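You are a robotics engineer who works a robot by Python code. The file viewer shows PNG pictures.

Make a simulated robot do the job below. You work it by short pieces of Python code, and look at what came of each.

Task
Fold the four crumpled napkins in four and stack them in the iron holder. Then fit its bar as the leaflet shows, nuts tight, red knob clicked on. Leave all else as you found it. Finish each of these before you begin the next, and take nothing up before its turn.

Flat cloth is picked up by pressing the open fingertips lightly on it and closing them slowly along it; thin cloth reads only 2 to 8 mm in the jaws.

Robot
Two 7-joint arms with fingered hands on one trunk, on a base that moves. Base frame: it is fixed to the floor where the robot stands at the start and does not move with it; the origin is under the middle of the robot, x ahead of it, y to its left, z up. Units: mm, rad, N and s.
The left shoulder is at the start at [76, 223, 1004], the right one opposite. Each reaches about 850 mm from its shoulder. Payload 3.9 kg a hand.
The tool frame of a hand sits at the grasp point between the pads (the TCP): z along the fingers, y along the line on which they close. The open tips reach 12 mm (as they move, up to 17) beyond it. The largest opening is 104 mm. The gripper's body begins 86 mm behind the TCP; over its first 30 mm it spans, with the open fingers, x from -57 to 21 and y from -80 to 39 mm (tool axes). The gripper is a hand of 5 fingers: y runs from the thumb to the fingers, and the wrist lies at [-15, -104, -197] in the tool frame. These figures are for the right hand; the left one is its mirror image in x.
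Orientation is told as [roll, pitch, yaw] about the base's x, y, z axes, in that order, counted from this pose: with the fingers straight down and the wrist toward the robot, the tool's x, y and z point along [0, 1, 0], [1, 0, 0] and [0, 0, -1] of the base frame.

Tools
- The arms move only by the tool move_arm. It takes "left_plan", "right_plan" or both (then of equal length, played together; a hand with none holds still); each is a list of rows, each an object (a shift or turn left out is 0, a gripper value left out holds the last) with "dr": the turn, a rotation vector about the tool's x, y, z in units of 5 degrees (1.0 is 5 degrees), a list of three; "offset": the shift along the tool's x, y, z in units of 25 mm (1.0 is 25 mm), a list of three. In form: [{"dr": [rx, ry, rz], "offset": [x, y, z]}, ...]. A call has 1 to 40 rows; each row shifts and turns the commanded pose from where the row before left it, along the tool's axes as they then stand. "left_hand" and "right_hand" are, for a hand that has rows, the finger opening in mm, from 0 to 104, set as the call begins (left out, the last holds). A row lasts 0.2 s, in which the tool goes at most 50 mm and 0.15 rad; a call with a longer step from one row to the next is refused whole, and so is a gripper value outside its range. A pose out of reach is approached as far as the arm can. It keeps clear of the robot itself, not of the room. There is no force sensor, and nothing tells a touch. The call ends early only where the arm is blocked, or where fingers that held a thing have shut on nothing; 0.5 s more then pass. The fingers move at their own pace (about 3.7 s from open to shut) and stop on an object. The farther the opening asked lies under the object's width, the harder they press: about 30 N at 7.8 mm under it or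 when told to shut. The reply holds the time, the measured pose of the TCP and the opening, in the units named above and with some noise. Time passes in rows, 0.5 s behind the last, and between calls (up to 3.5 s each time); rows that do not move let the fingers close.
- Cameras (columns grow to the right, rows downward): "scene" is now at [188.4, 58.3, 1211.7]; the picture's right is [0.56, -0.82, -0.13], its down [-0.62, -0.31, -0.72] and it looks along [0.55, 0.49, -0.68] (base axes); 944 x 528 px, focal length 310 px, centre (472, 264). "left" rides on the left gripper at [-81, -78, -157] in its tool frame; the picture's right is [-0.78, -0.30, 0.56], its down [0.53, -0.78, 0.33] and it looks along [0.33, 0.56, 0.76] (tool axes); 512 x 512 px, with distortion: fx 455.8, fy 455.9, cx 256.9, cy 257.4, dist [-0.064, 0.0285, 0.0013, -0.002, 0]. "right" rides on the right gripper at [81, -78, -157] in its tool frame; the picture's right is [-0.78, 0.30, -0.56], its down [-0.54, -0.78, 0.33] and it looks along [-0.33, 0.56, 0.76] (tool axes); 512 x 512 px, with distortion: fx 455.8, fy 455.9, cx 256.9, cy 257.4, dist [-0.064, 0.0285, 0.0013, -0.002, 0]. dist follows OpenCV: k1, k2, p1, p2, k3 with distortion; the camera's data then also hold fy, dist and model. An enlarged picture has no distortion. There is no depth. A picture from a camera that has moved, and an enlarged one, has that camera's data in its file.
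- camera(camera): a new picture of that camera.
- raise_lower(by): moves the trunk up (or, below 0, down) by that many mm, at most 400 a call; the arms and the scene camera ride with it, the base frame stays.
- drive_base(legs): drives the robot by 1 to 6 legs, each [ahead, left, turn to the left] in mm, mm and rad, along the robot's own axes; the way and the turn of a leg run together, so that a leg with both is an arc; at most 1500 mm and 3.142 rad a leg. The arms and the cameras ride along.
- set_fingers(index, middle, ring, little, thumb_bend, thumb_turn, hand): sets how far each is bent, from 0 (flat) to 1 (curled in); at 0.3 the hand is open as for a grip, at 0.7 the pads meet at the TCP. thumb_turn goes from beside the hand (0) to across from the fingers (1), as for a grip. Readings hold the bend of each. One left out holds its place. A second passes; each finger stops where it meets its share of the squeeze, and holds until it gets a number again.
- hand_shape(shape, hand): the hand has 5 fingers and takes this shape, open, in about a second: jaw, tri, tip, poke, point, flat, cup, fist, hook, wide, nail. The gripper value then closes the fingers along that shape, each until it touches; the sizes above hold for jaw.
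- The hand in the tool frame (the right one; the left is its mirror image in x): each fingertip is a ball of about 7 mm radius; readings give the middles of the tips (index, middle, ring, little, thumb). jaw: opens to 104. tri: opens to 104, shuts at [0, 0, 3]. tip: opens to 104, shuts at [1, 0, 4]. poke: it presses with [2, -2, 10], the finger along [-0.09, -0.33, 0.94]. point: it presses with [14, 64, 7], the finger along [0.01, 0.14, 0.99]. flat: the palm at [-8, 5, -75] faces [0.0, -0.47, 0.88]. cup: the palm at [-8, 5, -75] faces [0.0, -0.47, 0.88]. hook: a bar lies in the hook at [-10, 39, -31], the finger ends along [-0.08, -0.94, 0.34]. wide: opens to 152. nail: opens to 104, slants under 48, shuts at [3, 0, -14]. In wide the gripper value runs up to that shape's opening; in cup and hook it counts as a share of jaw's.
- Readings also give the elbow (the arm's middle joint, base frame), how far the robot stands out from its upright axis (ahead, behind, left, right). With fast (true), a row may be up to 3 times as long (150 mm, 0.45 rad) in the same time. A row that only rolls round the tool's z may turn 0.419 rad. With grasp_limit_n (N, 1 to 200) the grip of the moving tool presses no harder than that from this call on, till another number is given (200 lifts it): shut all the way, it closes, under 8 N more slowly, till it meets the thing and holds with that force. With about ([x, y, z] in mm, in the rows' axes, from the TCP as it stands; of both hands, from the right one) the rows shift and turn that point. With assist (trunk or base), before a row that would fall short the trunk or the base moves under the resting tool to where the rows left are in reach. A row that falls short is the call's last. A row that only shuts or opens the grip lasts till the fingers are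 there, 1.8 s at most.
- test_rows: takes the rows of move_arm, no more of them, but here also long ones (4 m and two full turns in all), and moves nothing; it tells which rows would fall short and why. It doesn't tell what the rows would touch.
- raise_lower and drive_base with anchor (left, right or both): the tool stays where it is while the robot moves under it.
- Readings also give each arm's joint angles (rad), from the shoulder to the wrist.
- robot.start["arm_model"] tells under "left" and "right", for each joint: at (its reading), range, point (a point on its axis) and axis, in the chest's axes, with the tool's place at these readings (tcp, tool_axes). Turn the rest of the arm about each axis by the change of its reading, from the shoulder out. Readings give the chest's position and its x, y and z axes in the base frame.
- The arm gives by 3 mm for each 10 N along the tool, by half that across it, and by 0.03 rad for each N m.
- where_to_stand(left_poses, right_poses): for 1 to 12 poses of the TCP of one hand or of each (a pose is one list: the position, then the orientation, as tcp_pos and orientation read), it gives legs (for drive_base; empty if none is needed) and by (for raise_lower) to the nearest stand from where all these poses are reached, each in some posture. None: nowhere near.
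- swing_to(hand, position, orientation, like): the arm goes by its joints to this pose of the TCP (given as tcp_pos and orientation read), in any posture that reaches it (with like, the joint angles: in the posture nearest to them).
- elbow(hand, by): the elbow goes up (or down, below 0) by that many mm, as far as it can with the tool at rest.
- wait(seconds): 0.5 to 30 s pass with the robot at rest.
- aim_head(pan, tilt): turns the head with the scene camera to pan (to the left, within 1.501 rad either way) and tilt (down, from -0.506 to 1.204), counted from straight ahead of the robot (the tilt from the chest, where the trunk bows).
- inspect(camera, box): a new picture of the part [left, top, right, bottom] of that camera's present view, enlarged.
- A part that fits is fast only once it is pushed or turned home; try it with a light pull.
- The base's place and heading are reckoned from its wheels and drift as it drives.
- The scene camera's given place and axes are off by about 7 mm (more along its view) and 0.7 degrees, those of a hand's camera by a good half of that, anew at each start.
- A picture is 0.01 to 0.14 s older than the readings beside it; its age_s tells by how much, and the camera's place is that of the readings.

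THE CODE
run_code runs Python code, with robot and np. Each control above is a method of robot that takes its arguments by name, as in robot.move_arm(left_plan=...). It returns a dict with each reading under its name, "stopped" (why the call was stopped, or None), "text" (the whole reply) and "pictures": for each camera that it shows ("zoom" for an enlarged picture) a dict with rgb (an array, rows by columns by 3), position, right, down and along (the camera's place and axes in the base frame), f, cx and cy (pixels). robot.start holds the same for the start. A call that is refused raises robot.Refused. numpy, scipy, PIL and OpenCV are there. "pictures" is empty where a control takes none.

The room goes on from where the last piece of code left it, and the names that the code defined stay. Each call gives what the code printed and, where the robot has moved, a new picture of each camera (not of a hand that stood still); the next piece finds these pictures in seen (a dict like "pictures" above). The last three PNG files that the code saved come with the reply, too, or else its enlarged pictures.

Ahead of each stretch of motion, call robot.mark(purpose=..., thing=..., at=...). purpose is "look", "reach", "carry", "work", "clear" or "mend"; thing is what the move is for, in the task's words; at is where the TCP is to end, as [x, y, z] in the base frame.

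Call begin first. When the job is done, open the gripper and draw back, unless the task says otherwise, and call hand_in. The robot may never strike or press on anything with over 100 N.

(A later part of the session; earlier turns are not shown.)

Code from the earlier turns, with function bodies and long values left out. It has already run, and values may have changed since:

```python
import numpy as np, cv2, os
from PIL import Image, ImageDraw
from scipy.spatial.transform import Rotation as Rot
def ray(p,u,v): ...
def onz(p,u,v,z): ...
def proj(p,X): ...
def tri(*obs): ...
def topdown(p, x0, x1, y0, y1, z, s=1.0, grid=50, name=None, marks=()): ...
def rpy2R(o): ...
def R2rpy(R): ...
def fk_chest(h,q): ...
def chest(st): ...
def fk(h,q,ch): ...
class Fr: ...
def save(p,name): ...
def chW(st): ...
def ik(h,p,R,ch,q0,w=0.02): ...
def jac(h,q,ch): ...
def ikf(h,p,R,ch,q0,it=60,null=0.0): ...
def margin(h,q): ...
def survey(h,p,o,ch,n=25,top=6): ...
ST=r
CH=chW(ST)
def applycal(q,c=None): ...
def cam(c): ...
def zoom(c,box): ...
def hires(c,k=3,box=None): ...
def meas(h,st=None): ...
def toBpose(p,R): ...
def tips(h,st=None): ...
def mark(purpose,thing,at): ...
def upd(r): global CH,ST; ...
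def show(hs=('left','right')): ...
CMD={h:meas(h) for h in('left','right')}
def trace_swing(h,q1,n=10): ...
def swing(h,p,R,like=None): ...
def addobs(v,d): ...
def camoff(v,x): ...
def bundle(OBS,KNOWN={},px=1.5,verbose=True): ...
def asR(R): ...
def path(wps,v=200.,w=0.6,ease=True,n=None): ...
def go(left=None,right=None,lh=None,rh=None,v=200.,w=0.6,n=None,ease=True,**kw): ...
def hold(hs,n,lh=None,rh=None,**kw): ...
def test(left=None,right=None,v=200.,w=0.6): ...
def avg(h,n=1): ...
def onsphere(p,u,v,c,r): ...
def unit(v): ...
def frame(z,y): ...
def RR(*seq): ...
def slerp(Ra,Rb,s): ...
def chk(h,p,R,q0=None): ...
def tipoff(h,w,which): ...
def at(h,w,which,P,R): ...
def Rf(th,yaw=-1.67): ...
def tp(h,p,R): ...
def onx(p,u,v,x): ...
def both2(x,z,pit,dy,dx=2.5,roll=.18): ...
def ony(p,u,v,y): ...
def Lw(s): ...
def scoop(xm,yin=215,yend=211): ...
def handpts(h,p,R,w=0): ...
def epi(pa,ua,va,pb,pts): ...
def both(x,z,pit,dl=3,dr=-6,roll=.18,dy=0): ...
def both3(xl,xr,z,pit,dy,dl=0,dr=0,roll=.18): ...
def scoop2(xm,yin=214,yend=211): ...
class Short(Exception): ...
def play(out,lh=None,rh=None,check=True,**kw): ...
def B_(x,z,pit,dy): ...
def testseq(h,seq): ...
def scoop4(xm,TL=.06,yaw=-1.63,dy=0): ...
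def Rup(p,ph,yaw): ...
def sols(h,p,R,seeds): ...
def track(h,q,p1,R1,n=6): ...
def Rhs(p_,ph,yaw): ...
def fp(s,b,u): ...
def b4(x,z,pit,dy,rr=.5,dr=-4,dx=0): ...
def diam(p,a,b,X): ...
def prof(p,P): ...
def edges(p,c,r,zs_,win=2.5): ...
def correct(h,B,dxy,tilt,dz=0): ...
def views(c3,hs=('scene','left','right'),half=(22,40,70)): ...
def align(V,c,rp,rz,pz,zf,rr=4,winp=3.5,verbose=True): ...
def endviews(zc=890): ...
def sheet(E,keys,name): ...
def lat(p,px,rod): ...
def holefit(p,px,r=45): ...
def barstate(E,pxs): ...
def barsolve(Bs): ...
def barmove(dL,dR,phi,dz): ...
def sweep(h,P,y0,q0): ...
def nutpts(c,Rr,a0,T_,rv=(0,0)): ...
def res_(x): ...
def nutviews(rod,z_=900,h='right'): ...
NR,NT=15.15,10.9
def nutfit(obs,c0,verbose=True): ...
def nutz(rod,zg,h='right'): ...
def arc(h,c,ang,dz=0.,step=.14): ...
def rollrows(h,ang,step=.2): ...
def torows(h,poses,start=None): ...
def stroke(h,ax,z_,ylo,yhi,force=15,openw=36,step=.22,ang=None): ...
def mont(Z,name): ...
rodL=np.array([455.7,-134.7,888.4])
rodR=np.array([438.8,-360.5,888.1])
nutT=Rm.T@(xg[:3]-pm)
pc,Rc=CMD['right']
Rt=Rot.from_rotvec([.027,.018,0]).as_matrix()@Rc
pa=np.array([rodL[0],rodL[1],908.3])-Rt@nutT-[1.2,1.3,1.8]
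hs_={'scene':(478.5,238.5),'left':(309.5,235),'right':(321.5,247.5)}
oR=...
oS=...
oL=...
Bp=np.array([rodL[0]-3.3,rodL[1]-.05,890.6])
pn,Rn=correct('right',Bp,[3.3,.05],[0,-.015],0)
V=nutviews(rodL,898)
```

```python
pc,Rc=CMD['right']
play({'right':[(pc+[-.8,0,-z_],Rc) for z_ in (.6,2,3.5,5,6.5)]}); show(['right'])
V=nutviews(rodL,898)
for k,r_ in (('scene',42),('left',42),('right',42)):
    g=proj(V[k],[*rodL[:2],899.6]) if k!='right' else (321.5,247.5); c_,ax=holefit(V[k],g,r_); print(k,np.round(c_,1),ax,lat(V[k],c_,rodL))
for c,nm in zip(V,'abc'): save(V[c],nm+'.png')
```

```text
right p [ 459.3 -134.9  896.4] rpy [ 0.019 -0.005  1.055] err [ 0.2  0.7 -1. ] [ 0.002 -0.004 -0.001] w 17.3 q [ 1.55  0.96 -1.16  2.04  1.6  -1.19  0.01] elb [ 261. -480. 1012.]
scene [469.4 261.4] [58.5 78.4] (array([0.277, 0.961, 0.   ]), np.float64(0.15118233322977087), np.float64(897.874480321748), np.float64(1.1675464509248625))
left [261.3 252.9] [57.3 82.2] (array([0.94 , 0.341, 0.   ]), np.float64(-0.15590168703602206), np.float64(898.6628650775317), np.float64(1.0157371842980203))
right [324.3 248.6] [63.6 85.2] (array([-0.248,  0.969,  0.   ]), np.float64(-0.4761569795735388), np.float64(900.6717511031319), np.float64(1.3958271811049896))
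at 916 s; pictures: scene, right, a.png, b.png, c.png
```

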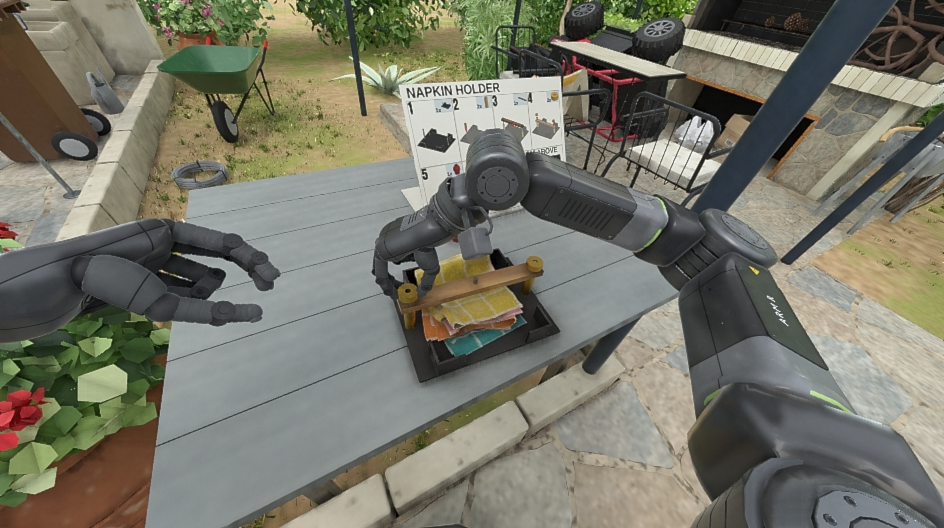

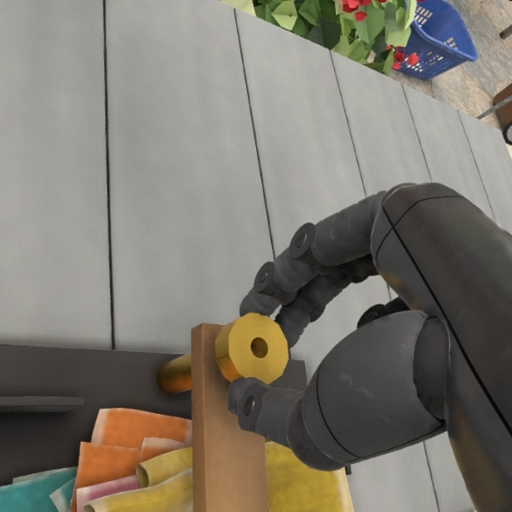

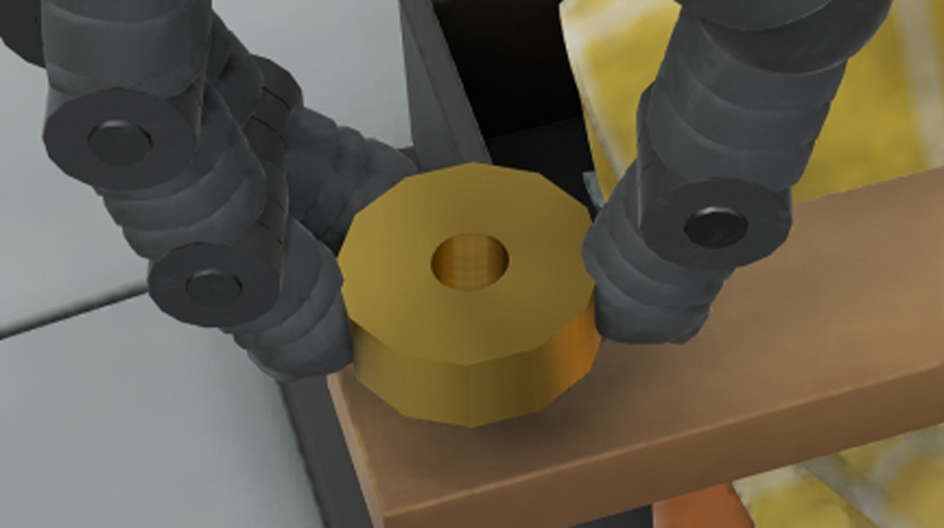

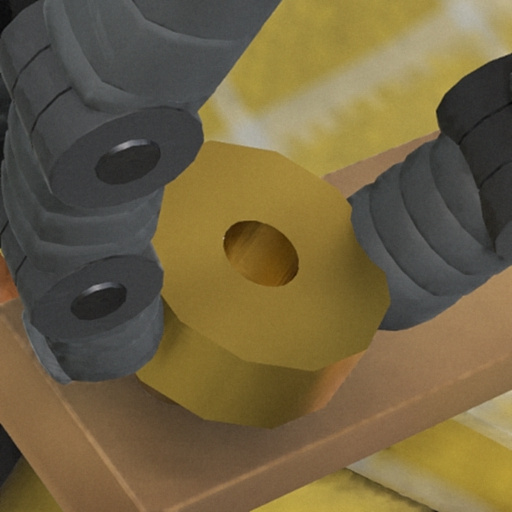

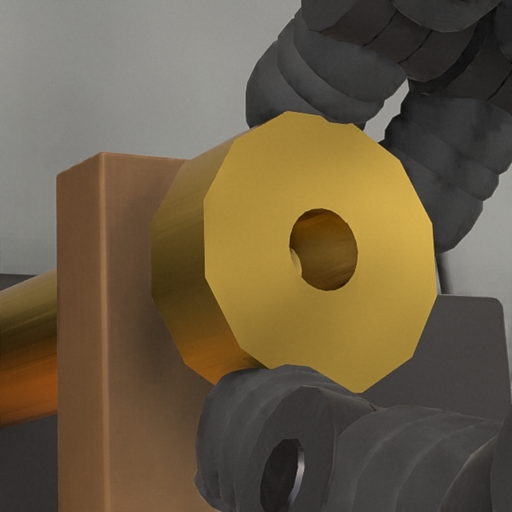

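```python
pc,Rc=CMD['right']
play({'right':[(pc+[0,0,-z_],Rc) for z_ in (1.8,3.6,5.2,6.8)]}); show(['right'])
za=zoom('right',[197,284,327,414])
pc,Rc=CMD['right']; axL=pc+Rc@np.array([1.9,-1.2,0]); print(axL)
mark('work','nut',pc)
play({'right':arc('right',axL,-1.15,0.0)}); show(['right'])
zb=zoom('right',[197,284,327,414]); mont([(za,zb)],'a.png')
E=endviews(885); sheet(E,['sL','lL'],'b.png')
```

```text
right p [ 459.2 -134.8  891.6] rpy [ 0.019 -0.007  1.055] err [0.1 0.7 1. ] [ 0.003 -0.005 -0.001] w 16.9 q [ 1.54  0.96 -1.16  2.04  1.58 -1.18  0.  ] elb [ 260. -480. 1010.]
[ 456.869 -135.678  890.609]
right p [ 457.1 -137.6  891.1] rpy [ 0.024 -0.002 -0.091] err [-0.7  0.1  0.5] [ 0.002 -0.001  0.003] w 17.6 q [ 1.64  0.78 -1.28  2.27  1.   -1.72  1.46] elb [ 304. -441. 1024.]
at 919 s; pictures: scene, right, a.png, b.png
```

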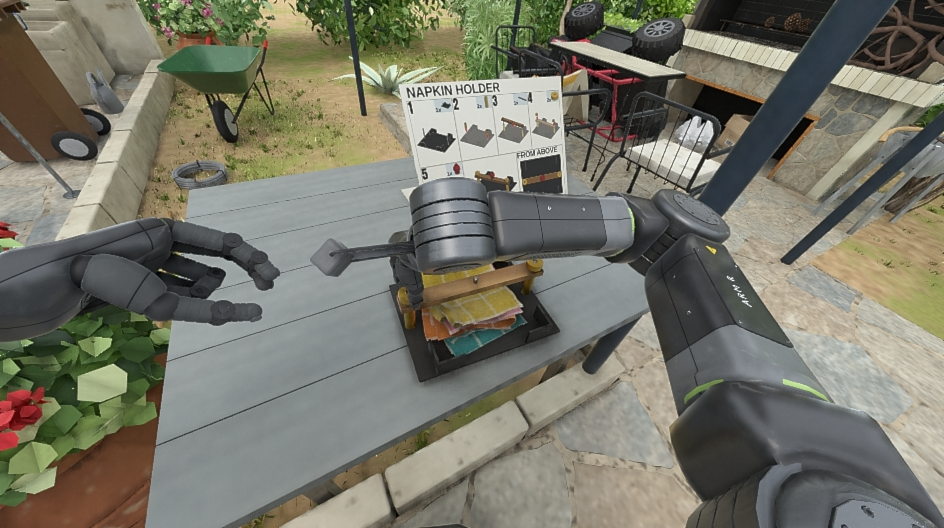

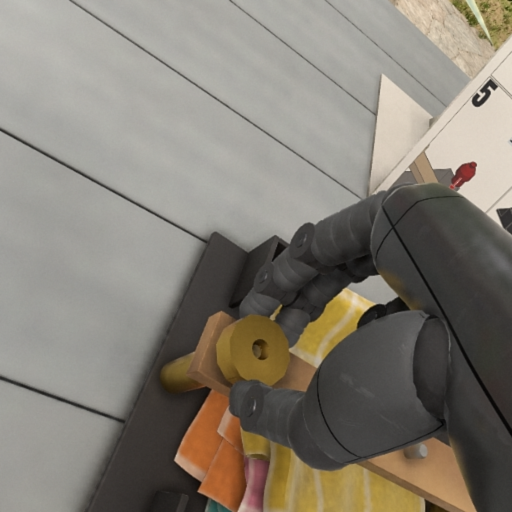

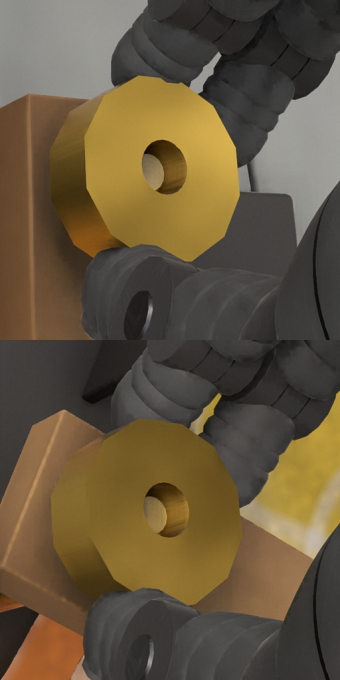

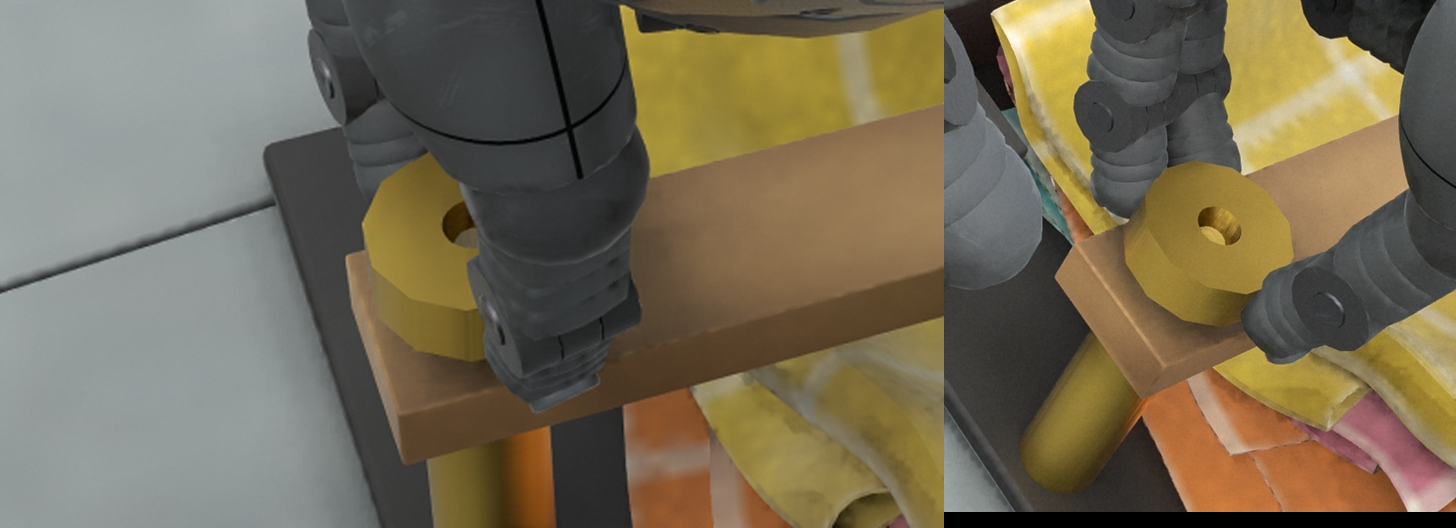

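```python
for q0 in (np.array(ST['left_joint angles']),):
    q,e,er,pts=ikf('left',np.array([*rodL[:2],890.]),RR('z',-.6),CH,q0,null=.1,it=80); qs=q.copy()
    for sg in (1,-1):
        q=qs.copy()
        for k in range(0,9):
            yw=-.6+sg*k*.2; P=np.array([*rodL[:2],890.]); q,e,er,pts=ikf('left',P,RR('z',yw),CH,q,null=.0,it=60); c_=P+RR('z',yw)@np.array([-81,-78,-157.]); d_=unit(pts[5]-pts[3])
            print(round(yw,1),q.round(2),'e %.1f m %.2f'%(e,margin('left',q)),'cam-forearm',round(np.linalg.norm(np.cross(c_-pts[3],d_))),'elb',pts[3].round(),'wr',pts[5].round(),'cam',c_.round())
print(handpts('right',np.array([*rodR[:2],887.]),RR('z',1.3),20))
```

```text
-0.6 [ 1.87  0.12 -1.56  1.78  1.11 -1.27  1.15] e 0.0 m 0.52 cam-forearm 51 elb [ 385.  240. 1085.] wr [ 378.  -63. 1087.] cam [ 345. -157. 1047.]
-0.4 [ 1.89  0.06 -1.57  1.77  1.08 -1.39  1.37] e 0.0 m 0.46 cam-forearm 40 elb [ 385.  222. 1091.] wr [ 365.  -80. 1087.] cam [ 352. -179. 1047.]
-0.2 [ 1.9   0.   -1.58  1.73  1.08 -1.52  1.56] e 0.0 m 0.40 cam-forearm 41 elb [ 384.  203. 1095.] wr [ 356.  -99. 1087.] cam [ 363. -198. 1047.]
0.0 [ 1.91 -0.06 -1.58  1.68  1.09 -1.64  1.73] e 0.0 m 0.34 cam-forearm 52 elb [ 382.  182. 1097.] wr [ 351. -120. 1087.] cam [ 378. -216. 1047.]
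0.2 [ 1.91 -0.12 -1.58  1.61  1.12 -1.75  1.89] e 0.0 m 0.26 cam-forearm 65 elb [ 379.  161. 1097.] wr [ 350. -141. 1087.] cam [ 395. -229. 1047.]
0.4 [ 1.91 -0.19 -1.58  1.52  1.16 -1.85  2.03] e 0.0 m 0.15 cam-forearm 77 elb [ 374.  141. 1094.] wr [ 353. -161. 1087.] cam [ 415. -240. 1047.]
0.6 [ 1.9  -0.25 -1.58  1.42  1.2  -1.95  2.17] e 0.0 m 0.06 cam-forearm 87 elb [ 369.  122. 1090.] wr [ 361. -181. 1087.] cam [ 437. -246. 1047.]
0.8 [ 1.91 -0.31 -1.59  1.3   1.27 -2.01  2.31] e 0.0 m 0.00 cam-forearm 94 elb [ 363.  104. 1093.] wr [ 372. -199. 1087.] cam [ 459. -247. 1047.]
1.0 [ 1.96 -0.36 -1.67  1.18  1.43 -2.01  2.45] e 0.0 m 0.00 cam-forearm 99 elb [ 352.   86. 1107.] wr [ 386. -214. 1087.] cam [ 482. -244. 1047.]
-0.6 [ 1.87  0.12 -1.56  1.78  1.11 -1.27  1.15] e 0.0 m 0.52 cam-forearm 51 elb [ 385.  240. 1085.] wr [ 378.  -63. 1087.] cam [ 345. -157. 1047.]
-0.8 [ 1.85  0.16 -1.54  1.76  1.18 -1.16  0.91] e 0.0 m 0.56 cam-forearm 68 elb [ 385.  254. 1079.] wr [ 394.  -49. 1087.] cam [ 343. -135. 1047.]
-1.0 [ 1.83  0.19 -1.53  1.73  1.3  -1.07  0.63] e 0.0 m 0.59 cam-forearm 85 elb [ 385.  263. 1072.] wr [ 412.  -39. 1087.] cam [ 345. -113. 1047.]
-1.2 [ 1.81  0.2  -1.5   1.68  1.44 -1.02  0.33] e 0.0 m 0.60 cam-forearm 98 elb [ 385.  267. 1065.] wr [ 432.  -32. 1087.] cam [ 352.  -91. 1047.]
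-1.4 [ 1.78  0.19 -1.47  1.6   1.59 -1.03  0.01] e 0.0 m 0.59 cam-forearm 106 elb [ 385.  265. 1056.] wr [ 453.  -29. 1087.] cam [ 362.  -72. 1047.]
-1.6 [ 1.74  0.17 -1.43  1.51  1.73 -1.08 -0.29] e 0.0 m 0.57 cam-forearm 107 elb [ 387.  257. 1046.] wr [ 474.  -31. 1087.] cam [ 377.  -54. 1047.]
-1.8 [ 1.72  0.13 -1.39  1.41  1.85 -1.18 -0.56] e 0.0 m 0.53 cam-forearm 101 elb [ 388.  243. 1039.] wr [ 494.  -36. 1087.] cam [ 394.  -40. 1047.]
-2.0 [ 1.7   0.07 -1.36  1.29  1.93 -1.3  -0.81] e 0.0 m 0.47 cam-forearm 88 elb [ 388.  225. 1034.] wr [ 513.  -46. 1087.] cam [ 414.  -30. 1047.]
-2.2 [ 1.7   0.   -1.34  1.17  1.99 -1.43 -1.04] e 0.0 m 0.41 cam-forearm 71 elb [ 388.  204. 1033.] wr [ 529.  -59. 1087.] cam [ 436.  -24. 1047.]
{'backI': array([ 429., -317.,  973.]), 'backI2': array([ 429., -317., 1003.]), 'backL': array([ 504., -338.,  973.]), 'pipI': array([ 434., -313.,  932.]), 'pipM': array([ 467., -322.,  932.]), 'dipI': array([ 432., -324.,  902.]), 'ring': array([ 483., -330.,  942.]), 'little': array([ 501., -341.,  947.]), 'thumb': array([ 425., -410.,  947.]), 'thenar': array([ 406., -424.,  987.]), 'cam': array([ 340., -414., 1044.]), 'wrist': array([ 425., -465., 1084.])}
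at 919 s; pictures: none, as the robot has not moved
```

```python
pc,Rc=CMD['right']; pl_,Rl_=CMD['left']; RRs=RR('z',1.3); RLs=RR('z',.3)
mark('clear','nut',pc+[0,0,28])
hold(['right'],1,rh=38)
mark('reach','nut',[rodL[0],rodL[1],891])
go(right=[(pc+[0,0,27],Rc),((448,-250,926),slerp(Rc,RRs,.55)),((440,-352,917),RRs),((rodR[0]-.5,rodR[1]-1.5,905),RRs)],
   left=[(pl_,Rl_),((425,-10,995),slerp(Rl_,RLs,.35)),((452,-118,935),slerp(Rl_,RLs,.95)),((rodL[0],rodL[1],911),RLs)],lh=38,v=[100,200,200,90],w=.65)
show()
zl=zoom('left',[197,284,337,424]); zr=zoom('right',[167,284,307,424]); Image.fromarray(np.hstack([zl['rgb'],zr['rgb']])).save('a.png')
print(proj(zl,[*rodL[:2],893.2]),proj(zr,[*rodR[:2],888.8]))
```

```text
left p [ 454.4 -134.2  910.2] rpy [ 0.    -0.002  0.295] err [-1.1  0.4 -0.8] [ 0.001 -0.002 -0.005] w 36.4 q [ 2.03 -0.15 -1.63  1.57  1.26 -1.74  1.98] elb [ 369.  154. 1133.]
right p [ 437.1 -361.9  904.3] rpy [0.    0.    1.298] err [-1.2  0.1 -0.7] [ 0.     0.    -0.002] w 36.7 q [ 1.42  1.38 -1.    1.73  2.07 -1.44 -0.93] elb [ 138. -541. 1029.]
[290.862 215.368] [282.886 250.585]
at 926 s; pictures: scene, right, left, a.png
```

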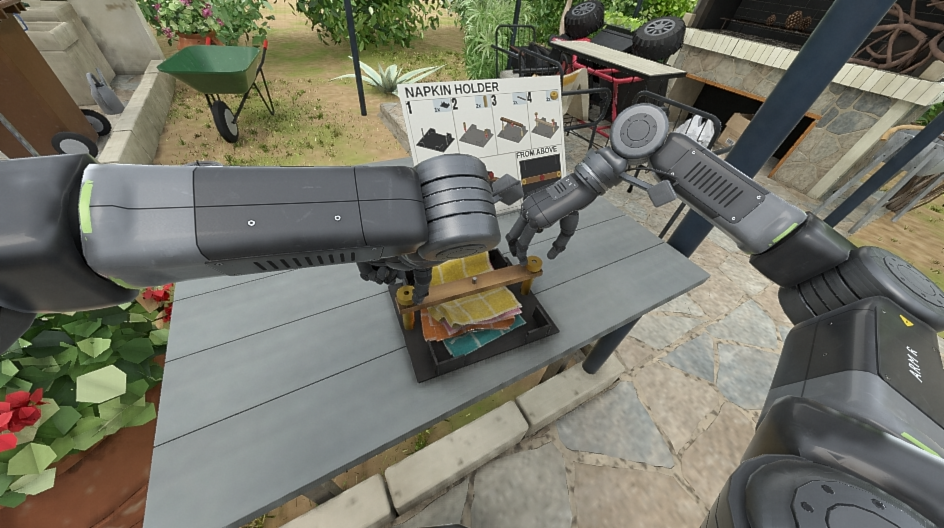

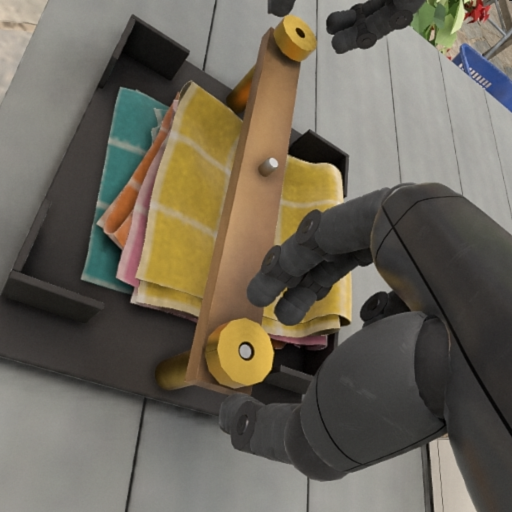

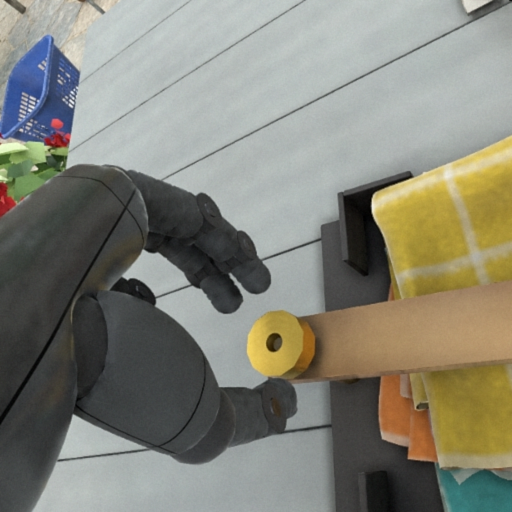

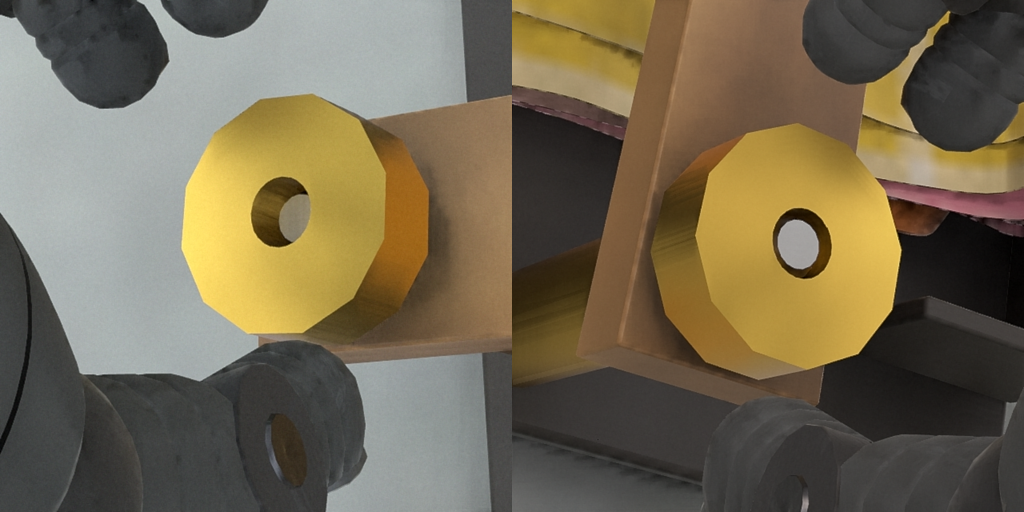

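```python
nL=onz(zl,281,212,893.2); nR=onz(zr,290,243.5,888.8); print(nL,nR)
eL=meas('left')[0]-CMD['left'][0]; eR=meas('right')[0]-CMD['right'][0]
axl=np.array([nL[0]-.3,nL[1]+.2,891.3])-eL*[.7,.7,1]; axr=np.array([nR[0]+.3,nR[1]-.2,887.0])-eR*[.7,.7,1]
go(left=[(axl,RLs)],right=[(axr,RRs)],v=50); show()
zl=zoom('left',[187,284,317,414]); zr=zoom('right',[197,284,327,414])
hold(['left','right'],1,lh=0,rh=0,grasp_limit_n=15); show(); print(ST['left_fingertips'],ST['right_fingertips'])
zl2=zoom('left',[187,284,317,414]); zr2=zoom('right',[197,284,327,414]); mont([(zl,zl2),(zr,zr2)],'a.png')
```

```text
[ 456.217 -133.235  893.2  ] [ 439.732 -359.407  888.8  ]
left p [ 455.6 -133.2  892.2] rpy [ 0.    -0.002  0.295] err [-1.1  0.2  0.1] [ 0.001 -0.002 -0.005] w 36.4 q [ 2.02 -0.15 -1.67  1.58  1.25 -1.71  2.  ] elb [ 370.  154. 1128.]
right p [ 440.1 -359.8  886.9] rpy [0.    0.    1.298] err [-0.7 -0.1 -0.8] [ 0.     0.    -0.002] w 37.8 q [ 1.44  1.38 -1.09  1.74  2.07 -1.38 -0.96] elb [ 138. -541. 1030.]
left p [ 456.1 -133.2  891.6] rpy [ 0.    -0.002  0.295] err [-0.6  0.2 -0.5] [ 0.001 -0.002 -0.005] w 22.3 q [ 2.02 -0.16 -1.67  1.58  1.25 -1.7   2.  ] elb [ 370.  154. 1127.]
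right p [ 440.6 -359.7  887.3] rpy [ 0.    -0.002  1.296] err [-0.3 -0.  -0.4] [ 0.002 -0.001 -0.004] w 18.7 q [ 1.44  1.38 -1.09  1.74  2.07 -1.38 -0.96] elb [ 138. -541. 1030.]
[[-8.0, 16.7, 4.2], [9.2, 16.5, 4.2], [24.9, -7.1, -61.2], [35.3, -8.6, -67.2], [0.0, -19.8, 2.7]] [[8.7, 17.4, 4.7], [-8.5, 13.0, 2.2], [-25.6, -7.2, -60.3], [-36.6, -7.5, -66.8], [0.2, -20.1, 2.5]]
at 930 s; pictures: scene, right, left, a.png
```

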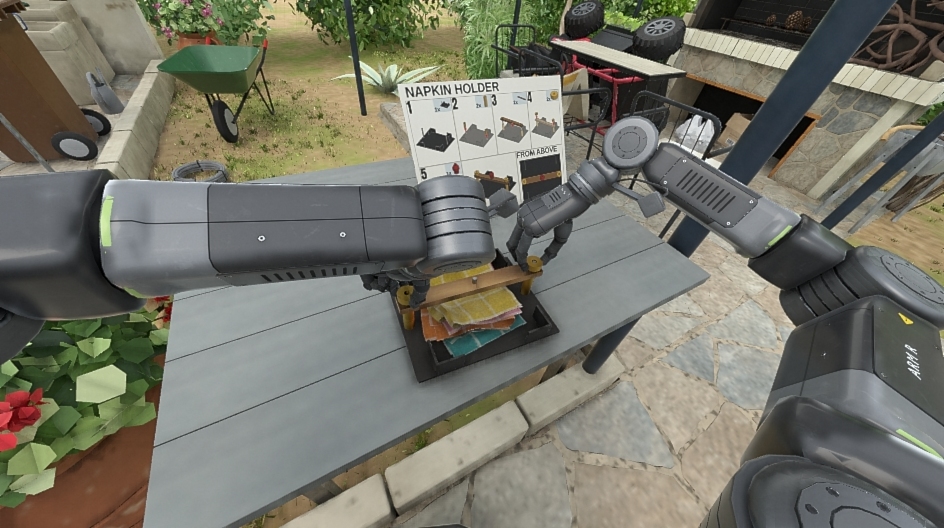

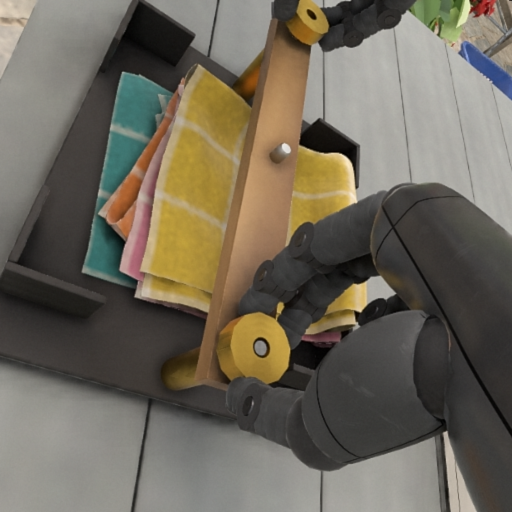

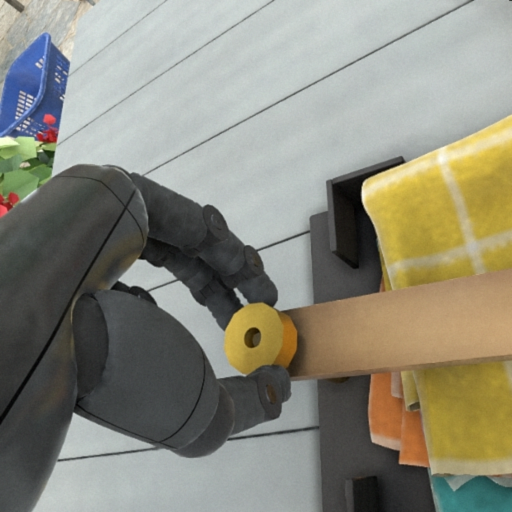

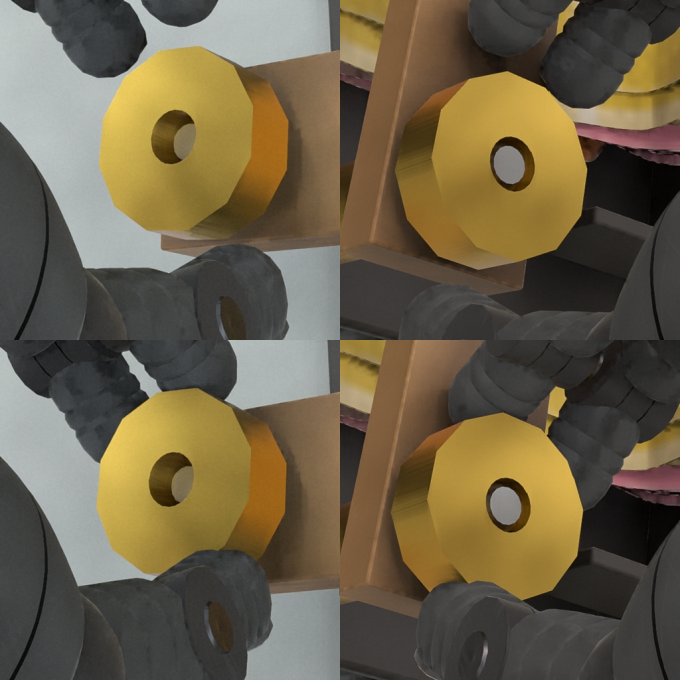

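```python
mark('work','nut',axl)
play({'left':rollrows('left',-2.45,.22)}); show()
zl3=zoom('left',[187,284,317,414]); zr3=zoom('right',[197,284,327,414]); mont([(zl2,zl3),(zr2,zr3)],'a.png'); print(ST['left_fingertips'])
```

```text
left p [ 455.9 -134.7  891.8] rpy [ 0.005  0.    -2.156] err [-0.7 -1.4 -0.3] [-0.003 -0.004 -0.006] w 20.5 q [ 1.71  0.03 -1.36  1.21  2.   -1.39 -0.99] elb [ 388.  214. 1037.]
right p [ 440.6 -359.8  887. ] rpy [ 0.    -0.002  1.296] err [-0.3 -0.1 -0.7] [ 0.002 -0.001 -0.004] w 18.7 q [ 1.44  1.38 -1.09  1.74  2.07 -1.38 -0.96] elb [ 137. -540. 1030.]
[[-9.5, 18.3, 3.4], [9.2, 16.5, 4.2], [25.0, -4.3, -65.9], [37.6, -5.9, -70.6], [1.4, -18.8, 2.0]]
at 933 s; pictures: scene, left, a.png
```

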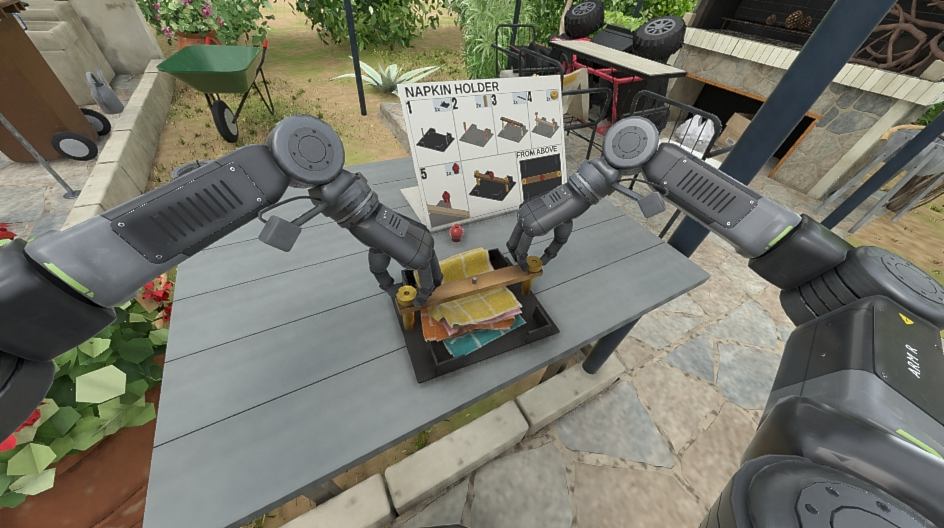

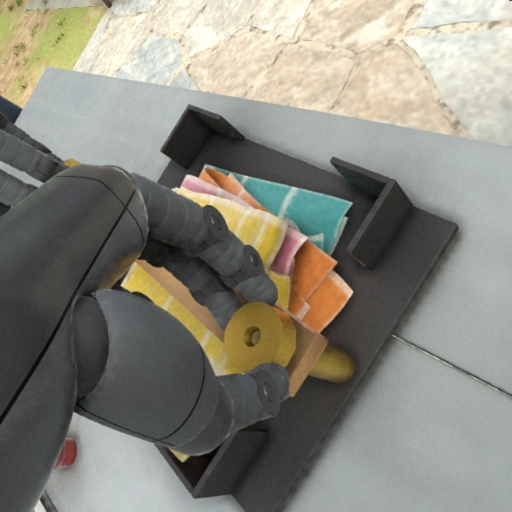

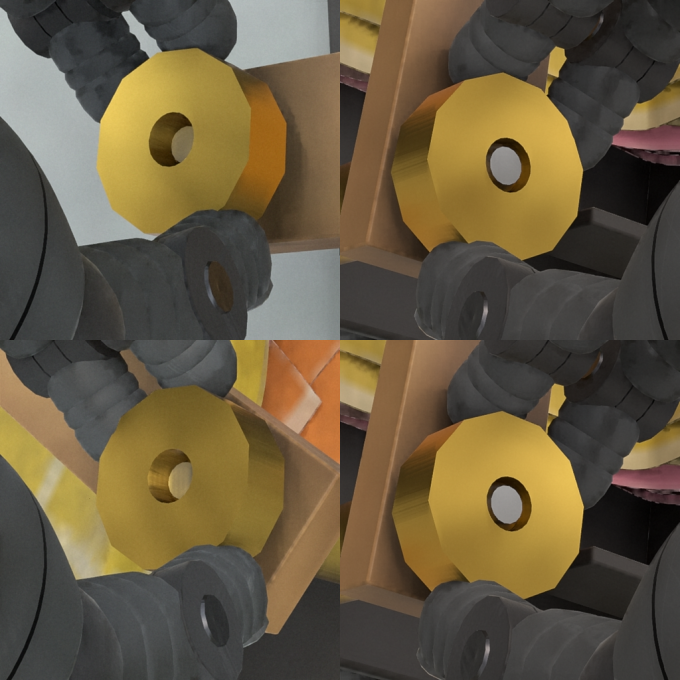

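```python
zL=891.3; Z=[]; axl2=axl[:2]+[0,.3]
for k in range(5):
    Z.append(stroke('left',axl2,zL,-2.15,.3)); zL-=.48
mont(Z,'a.png'); show()
```

```text
t 942 w 20.5->19.8 p [ 456.4 -135.1  890.5] err [-0.3 -2.1 -0.8] [-0.012 -0.006 -0.004] q6 -1.388
t 952 w 21.6->20.2 p [ 456.3 -134.5  890.5] err [-0.4 -1.5 -0.3] [-0.006 -0.004 -0.006] q6 -1.391
t 962 w 22.7->20.5 p [ 456.3 -135.4  889.8] err [-0.4 -2.4 -0.5] [-0.008 -0.005 -0.006] q6 -1.384
t 971 w 20.5->19.8 p [ 456.1 -135.3  889.4] err [-0.5 -2.3 -0.5] [-0.008 -0.009 -0.009] q6 -1.388
t 981 w 20.9->20.2 p [ 457.4 -134.3  889.1] err [ 0.8 -1.3 -0.3] [-0.008 -0.003 -0.008] q6 -1.396
left p [ 457.4 -134.3  889.1] rpy [ 0.007 -0.005 -2.158] err [ 0.8 -1.3 -0.3] [-0.008 -0.003 -0.008] w 20.2 q [ 1.69  0.03 -1.34  1.21  1.97 -1.4  -1.  ] elb [ 388.  214. 1031.]
right p [ 440.3 -359.6  887.2] rpy [ 0.002 -0.002  1.298] err [-0.6  0.1 -0.5] [ 0.002  0.001 -0.002] w 18.0 q [ 1.45  1.38 -1.09  1.74  2.07 -1.38 -0.96] elb [ 137. -540. 1030.]
at 981 s; pictures: scene, a.png
```

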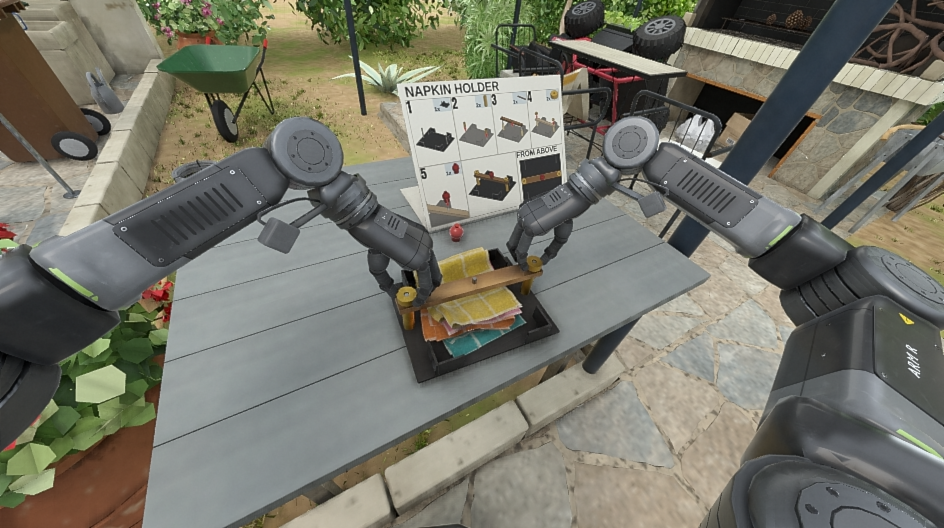

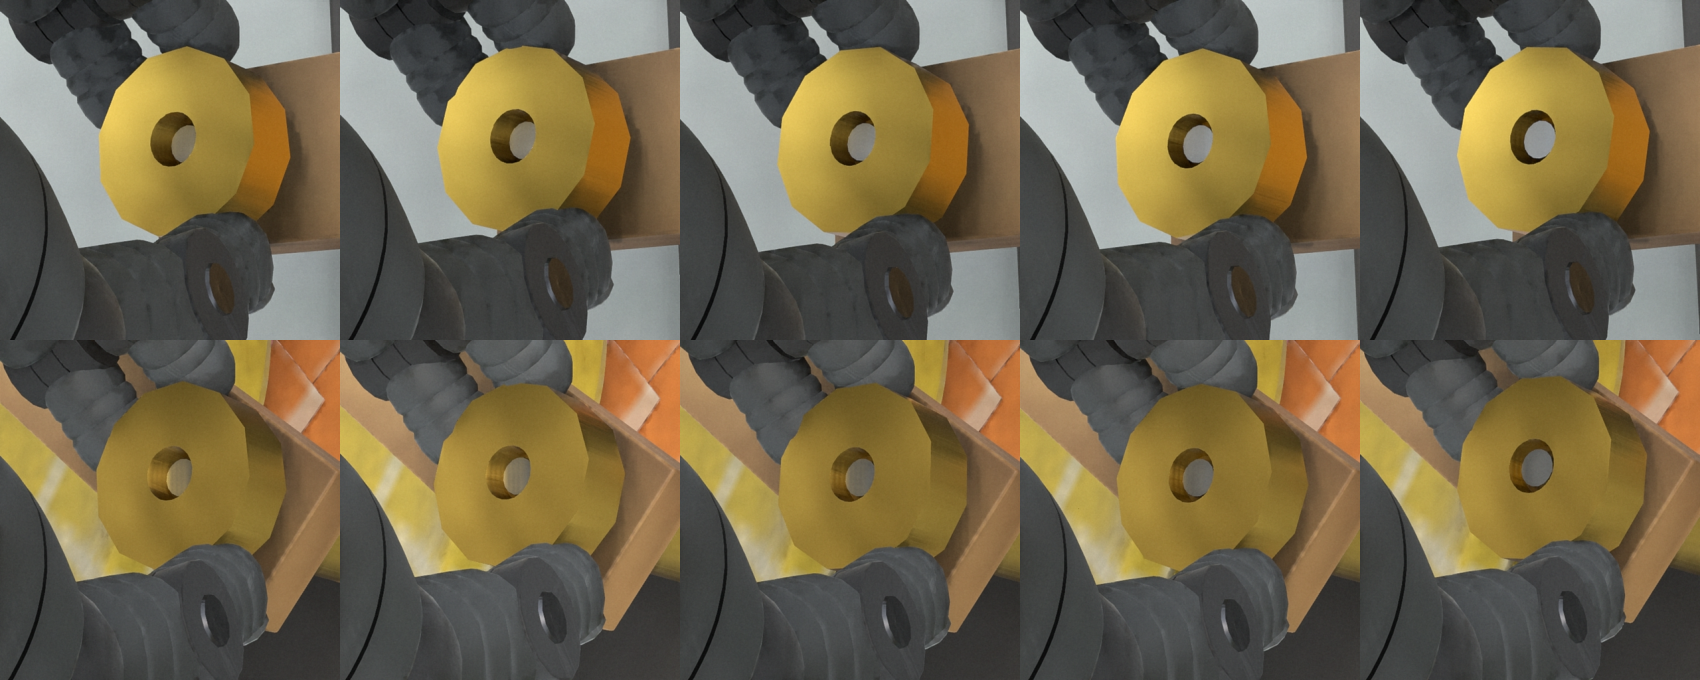

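```python
Z=[stroke('left',axl2,zL,-2.15,.3)]; zL-=.48
Image.fromarray(np.hstack([Z[0][0]['rgb'],Z[0][1]['rgb'],zoom('right',[197,284,327,414])['rgb']])).save('a.png'); show(); print(ST['left_fingertips'])
```

```text
t 991 w 21.2->20.5 p [ 456.6 -135.1  888.6] err [-0.1 -2.  -0.3] [-0.01  -0.006 -0.013] q6 -1.396
left p [ 456.6 -135.1  888.6] rpy [ 0.01  -0.005 -2.163] err [-0.1 -2.  -0.3] [-0.01  -0.006 -0.013] w 20.5 q [ 1.69  0.03 -1.33  1.22  1.97 -1.4  -0.99] elb [ 388.  214. 1030.]
right p [ 440.3 -359.8  887. ] rpy [-0.    -0.002  1.298] err [-0.5 -0.2 -0.7] [ 0.002 -0.001 -0.002] w 18.7 q [ 1.45  1.38 -1.09  1.74  2.07 -1.38 -0.96] elb [ 137. -540. 1030.]
[[-9.2, 17.1, 4.1], [8.6, 16.6, 4.1], [24.6, -4.8, -65.9], [37.1, -5.4, -70.3], [0.9, -19.9, 2.2]]
at 991 s; pictures: scene, a.png
```

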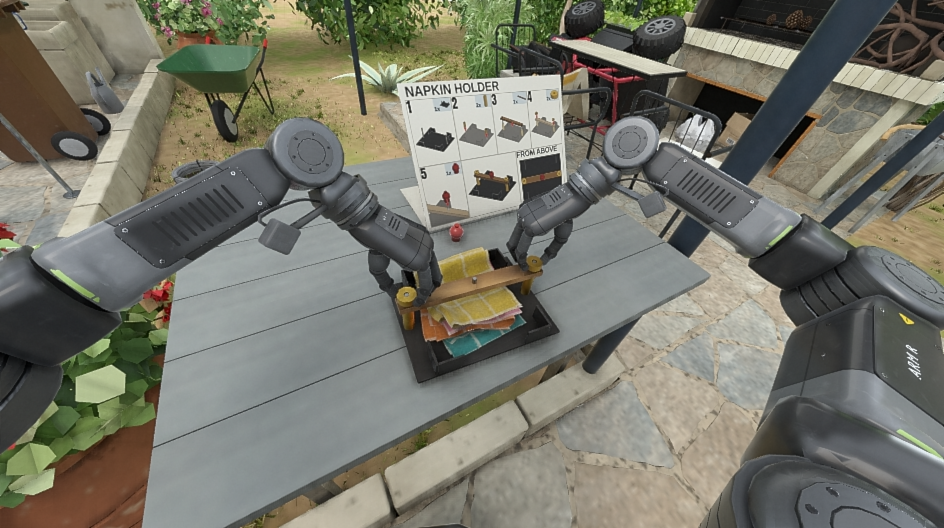

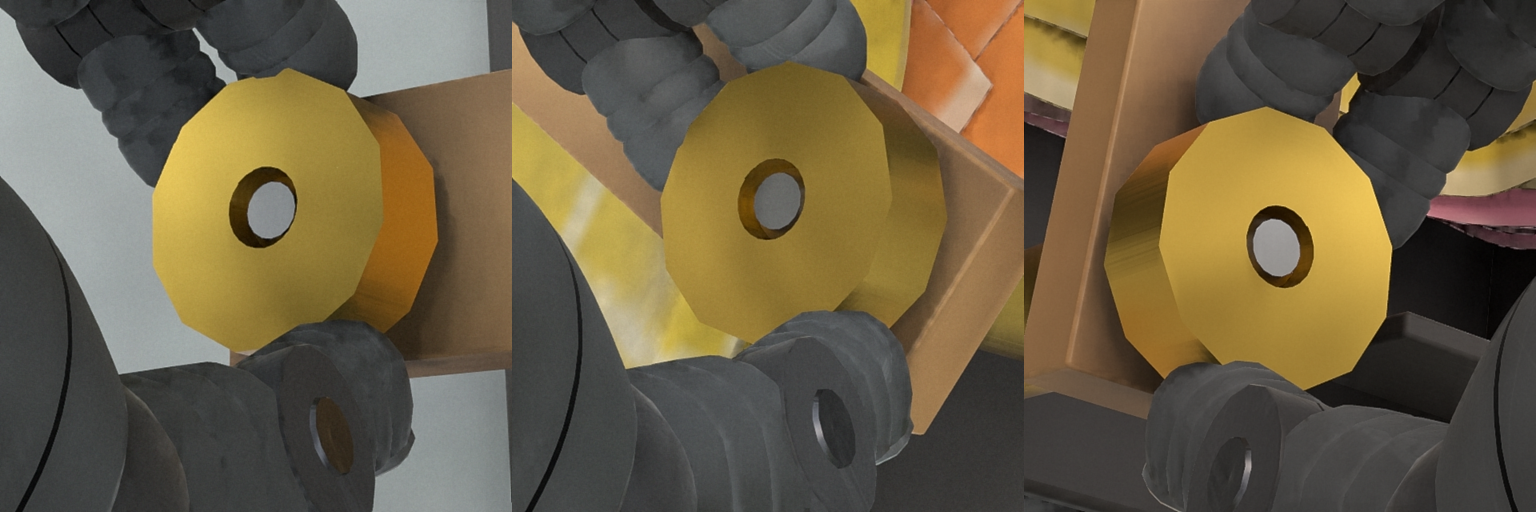

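```python
from scipy.ndimage import map_coordinates, gaussian_filter
def nutang(p,ztop,g=None,h=None):
    """angle (mod 30 deg) of the nut's corners in W, and its centre"""
    im=gaussian_filter(p['rgb'].astype(float),(1,1,0)); G=np.sqrt((np.gradient(im,axis=0)**2+np.gradient(im,axis=1)**2).sum(2)); G=np.minimum(G,8)
    c0=meas(h)[0].copy(); c0[2]=ztop; t=np.linspace(0,1,9)[:,None,None]
    def sc(x):
        t_,b_=nutpts(np.array([x[0],x[1],ztop]),x[3],x[2],NT); P=(t_[None]*(1-t)+np.roll(t_,1,0)[None]*t).reshape(-1,3); uv=proj(p,P)
        return -map_coordinates(G,[uv[:,1],uv[:,0]],order=1,mode='nearest').mean()
    cand=sorted(((sc([c0[0]+dx,c0[1]+dy,a,NR]),dx,dy,a) for dx in np.arange(-3,3.1,.3) for dy in np.arange(-3,3.1,.3) for a in np.arange(0,.52,.087)))[:5]
    from scipy.optimize import minimize
    b=min((minimize(sc,[c0[0]+dx,c0[1]+dy,a,NR],method='Nelder-Mead',options=dict(initial_simplex=np.array([c0[0]+dx,c0[1]+dy,a,NR])+np.vstack([np.zeros(4),np.diag([.2,.2,.05,.15])]),xatol=.005)) for _,dx,dy,a in cand),key=lambda r:r.fun)
    return round(b.x[2]%(np.pi/6),3),b.x[[0,1,3]].round(2),round(-b.fun,1)
def look(h,ztop=888.9):
    z=zoom(h,[197,284,327,414] if h=='right' else [187,284,317,414]); pm,Rm=meas(h)
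    print(h,'yaw %.3f (cmd %.3f) w %.1f'%(R2rpy(Rm)[2],R2rpy(CMD[h][1])[2],ST[h+'_width']),'err',(pm-CMD[h][0]).round(1),'nut',nutang(z,ztop,h=h)); return z
look('right')
pc,Rc=CMD['left']; y0=R2rpy(Rc)[2]
hold(['left'],1,lh=36)
first=(np.array([axl2[0],axl2[1],887.9]),RR('z',y0+.08)); CMDs=CMD['left']; CMD['left']=first; rows=[first]+rollrows('left',.3-y0-.08,.22); CMD['left']=CMDs
play({'left':rows})
hold(['left','right'],2,lh=0,rh=0,grasp_limit_n=200)
z0=look('left',889.4); look('right')
play({'left':rollrows('left',-1.3,.2)})
z1=look('left',889.2); z2=look('right')
Image.fromarray(np.hstack([z0['rgb'],z1['rgb'],z2['rgb']])).save('a.png'); print(ST['left_fingertips'],ST['right_fingertips'])
```

```text
right yaw 1.298 (cmd 1.300) w 18.7 err [-0.5 -0.2 -0.7] nut (np.float64(0.185), array([ 439.91, -359.37,   15.25]), np.float64(7.4))
left yaw 0.288 (cmd 0.300) w 19.4 err [-0.9  0.3 -0.1] nut (np.float64(0.009), array([ 456.61, -132.8 ,   15.2 ]), np.float64(7.7))
right yaw 1.298 (cmd 1.300) w 15.1 err [ 0.1 -0.1 -0.6] nut (np.float64(0.247), array([ 439.76, -359.4 ,   15.13]), np.float64(6.8))
left yaw -1.016 (cmd -1.000) w 17.6 err [ 1.5  1.5 -0.4] nut (np.float64(0.401), array([ 457.91, -134.94,   15.25]), np.float64(6.4))
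right yaw 1.298 (cmd 1.300) w 15.1 err [ 0.2  0.1 -0.6] nut (np.float64(0.247), array([ 439.67, -359.42,   15.13]), np.float64(6.7))
[[-7.7, 17.8, 4.1], [12.1, 8.6, 2.2], [24.4, -4.9, -65.6], [37.5, -4.8, -71.3], [0.7, -17.1, 1.4]] [[8.2, 16.1, 4.0], [-8.1, 12.2, 3.6], [-24.9, -4.0, -65.9], [-36.5, -6.1, -70.6], [-0.3, -19.0, 3.1]]
at 999 s; pictures: scene, right, left, a.png
```

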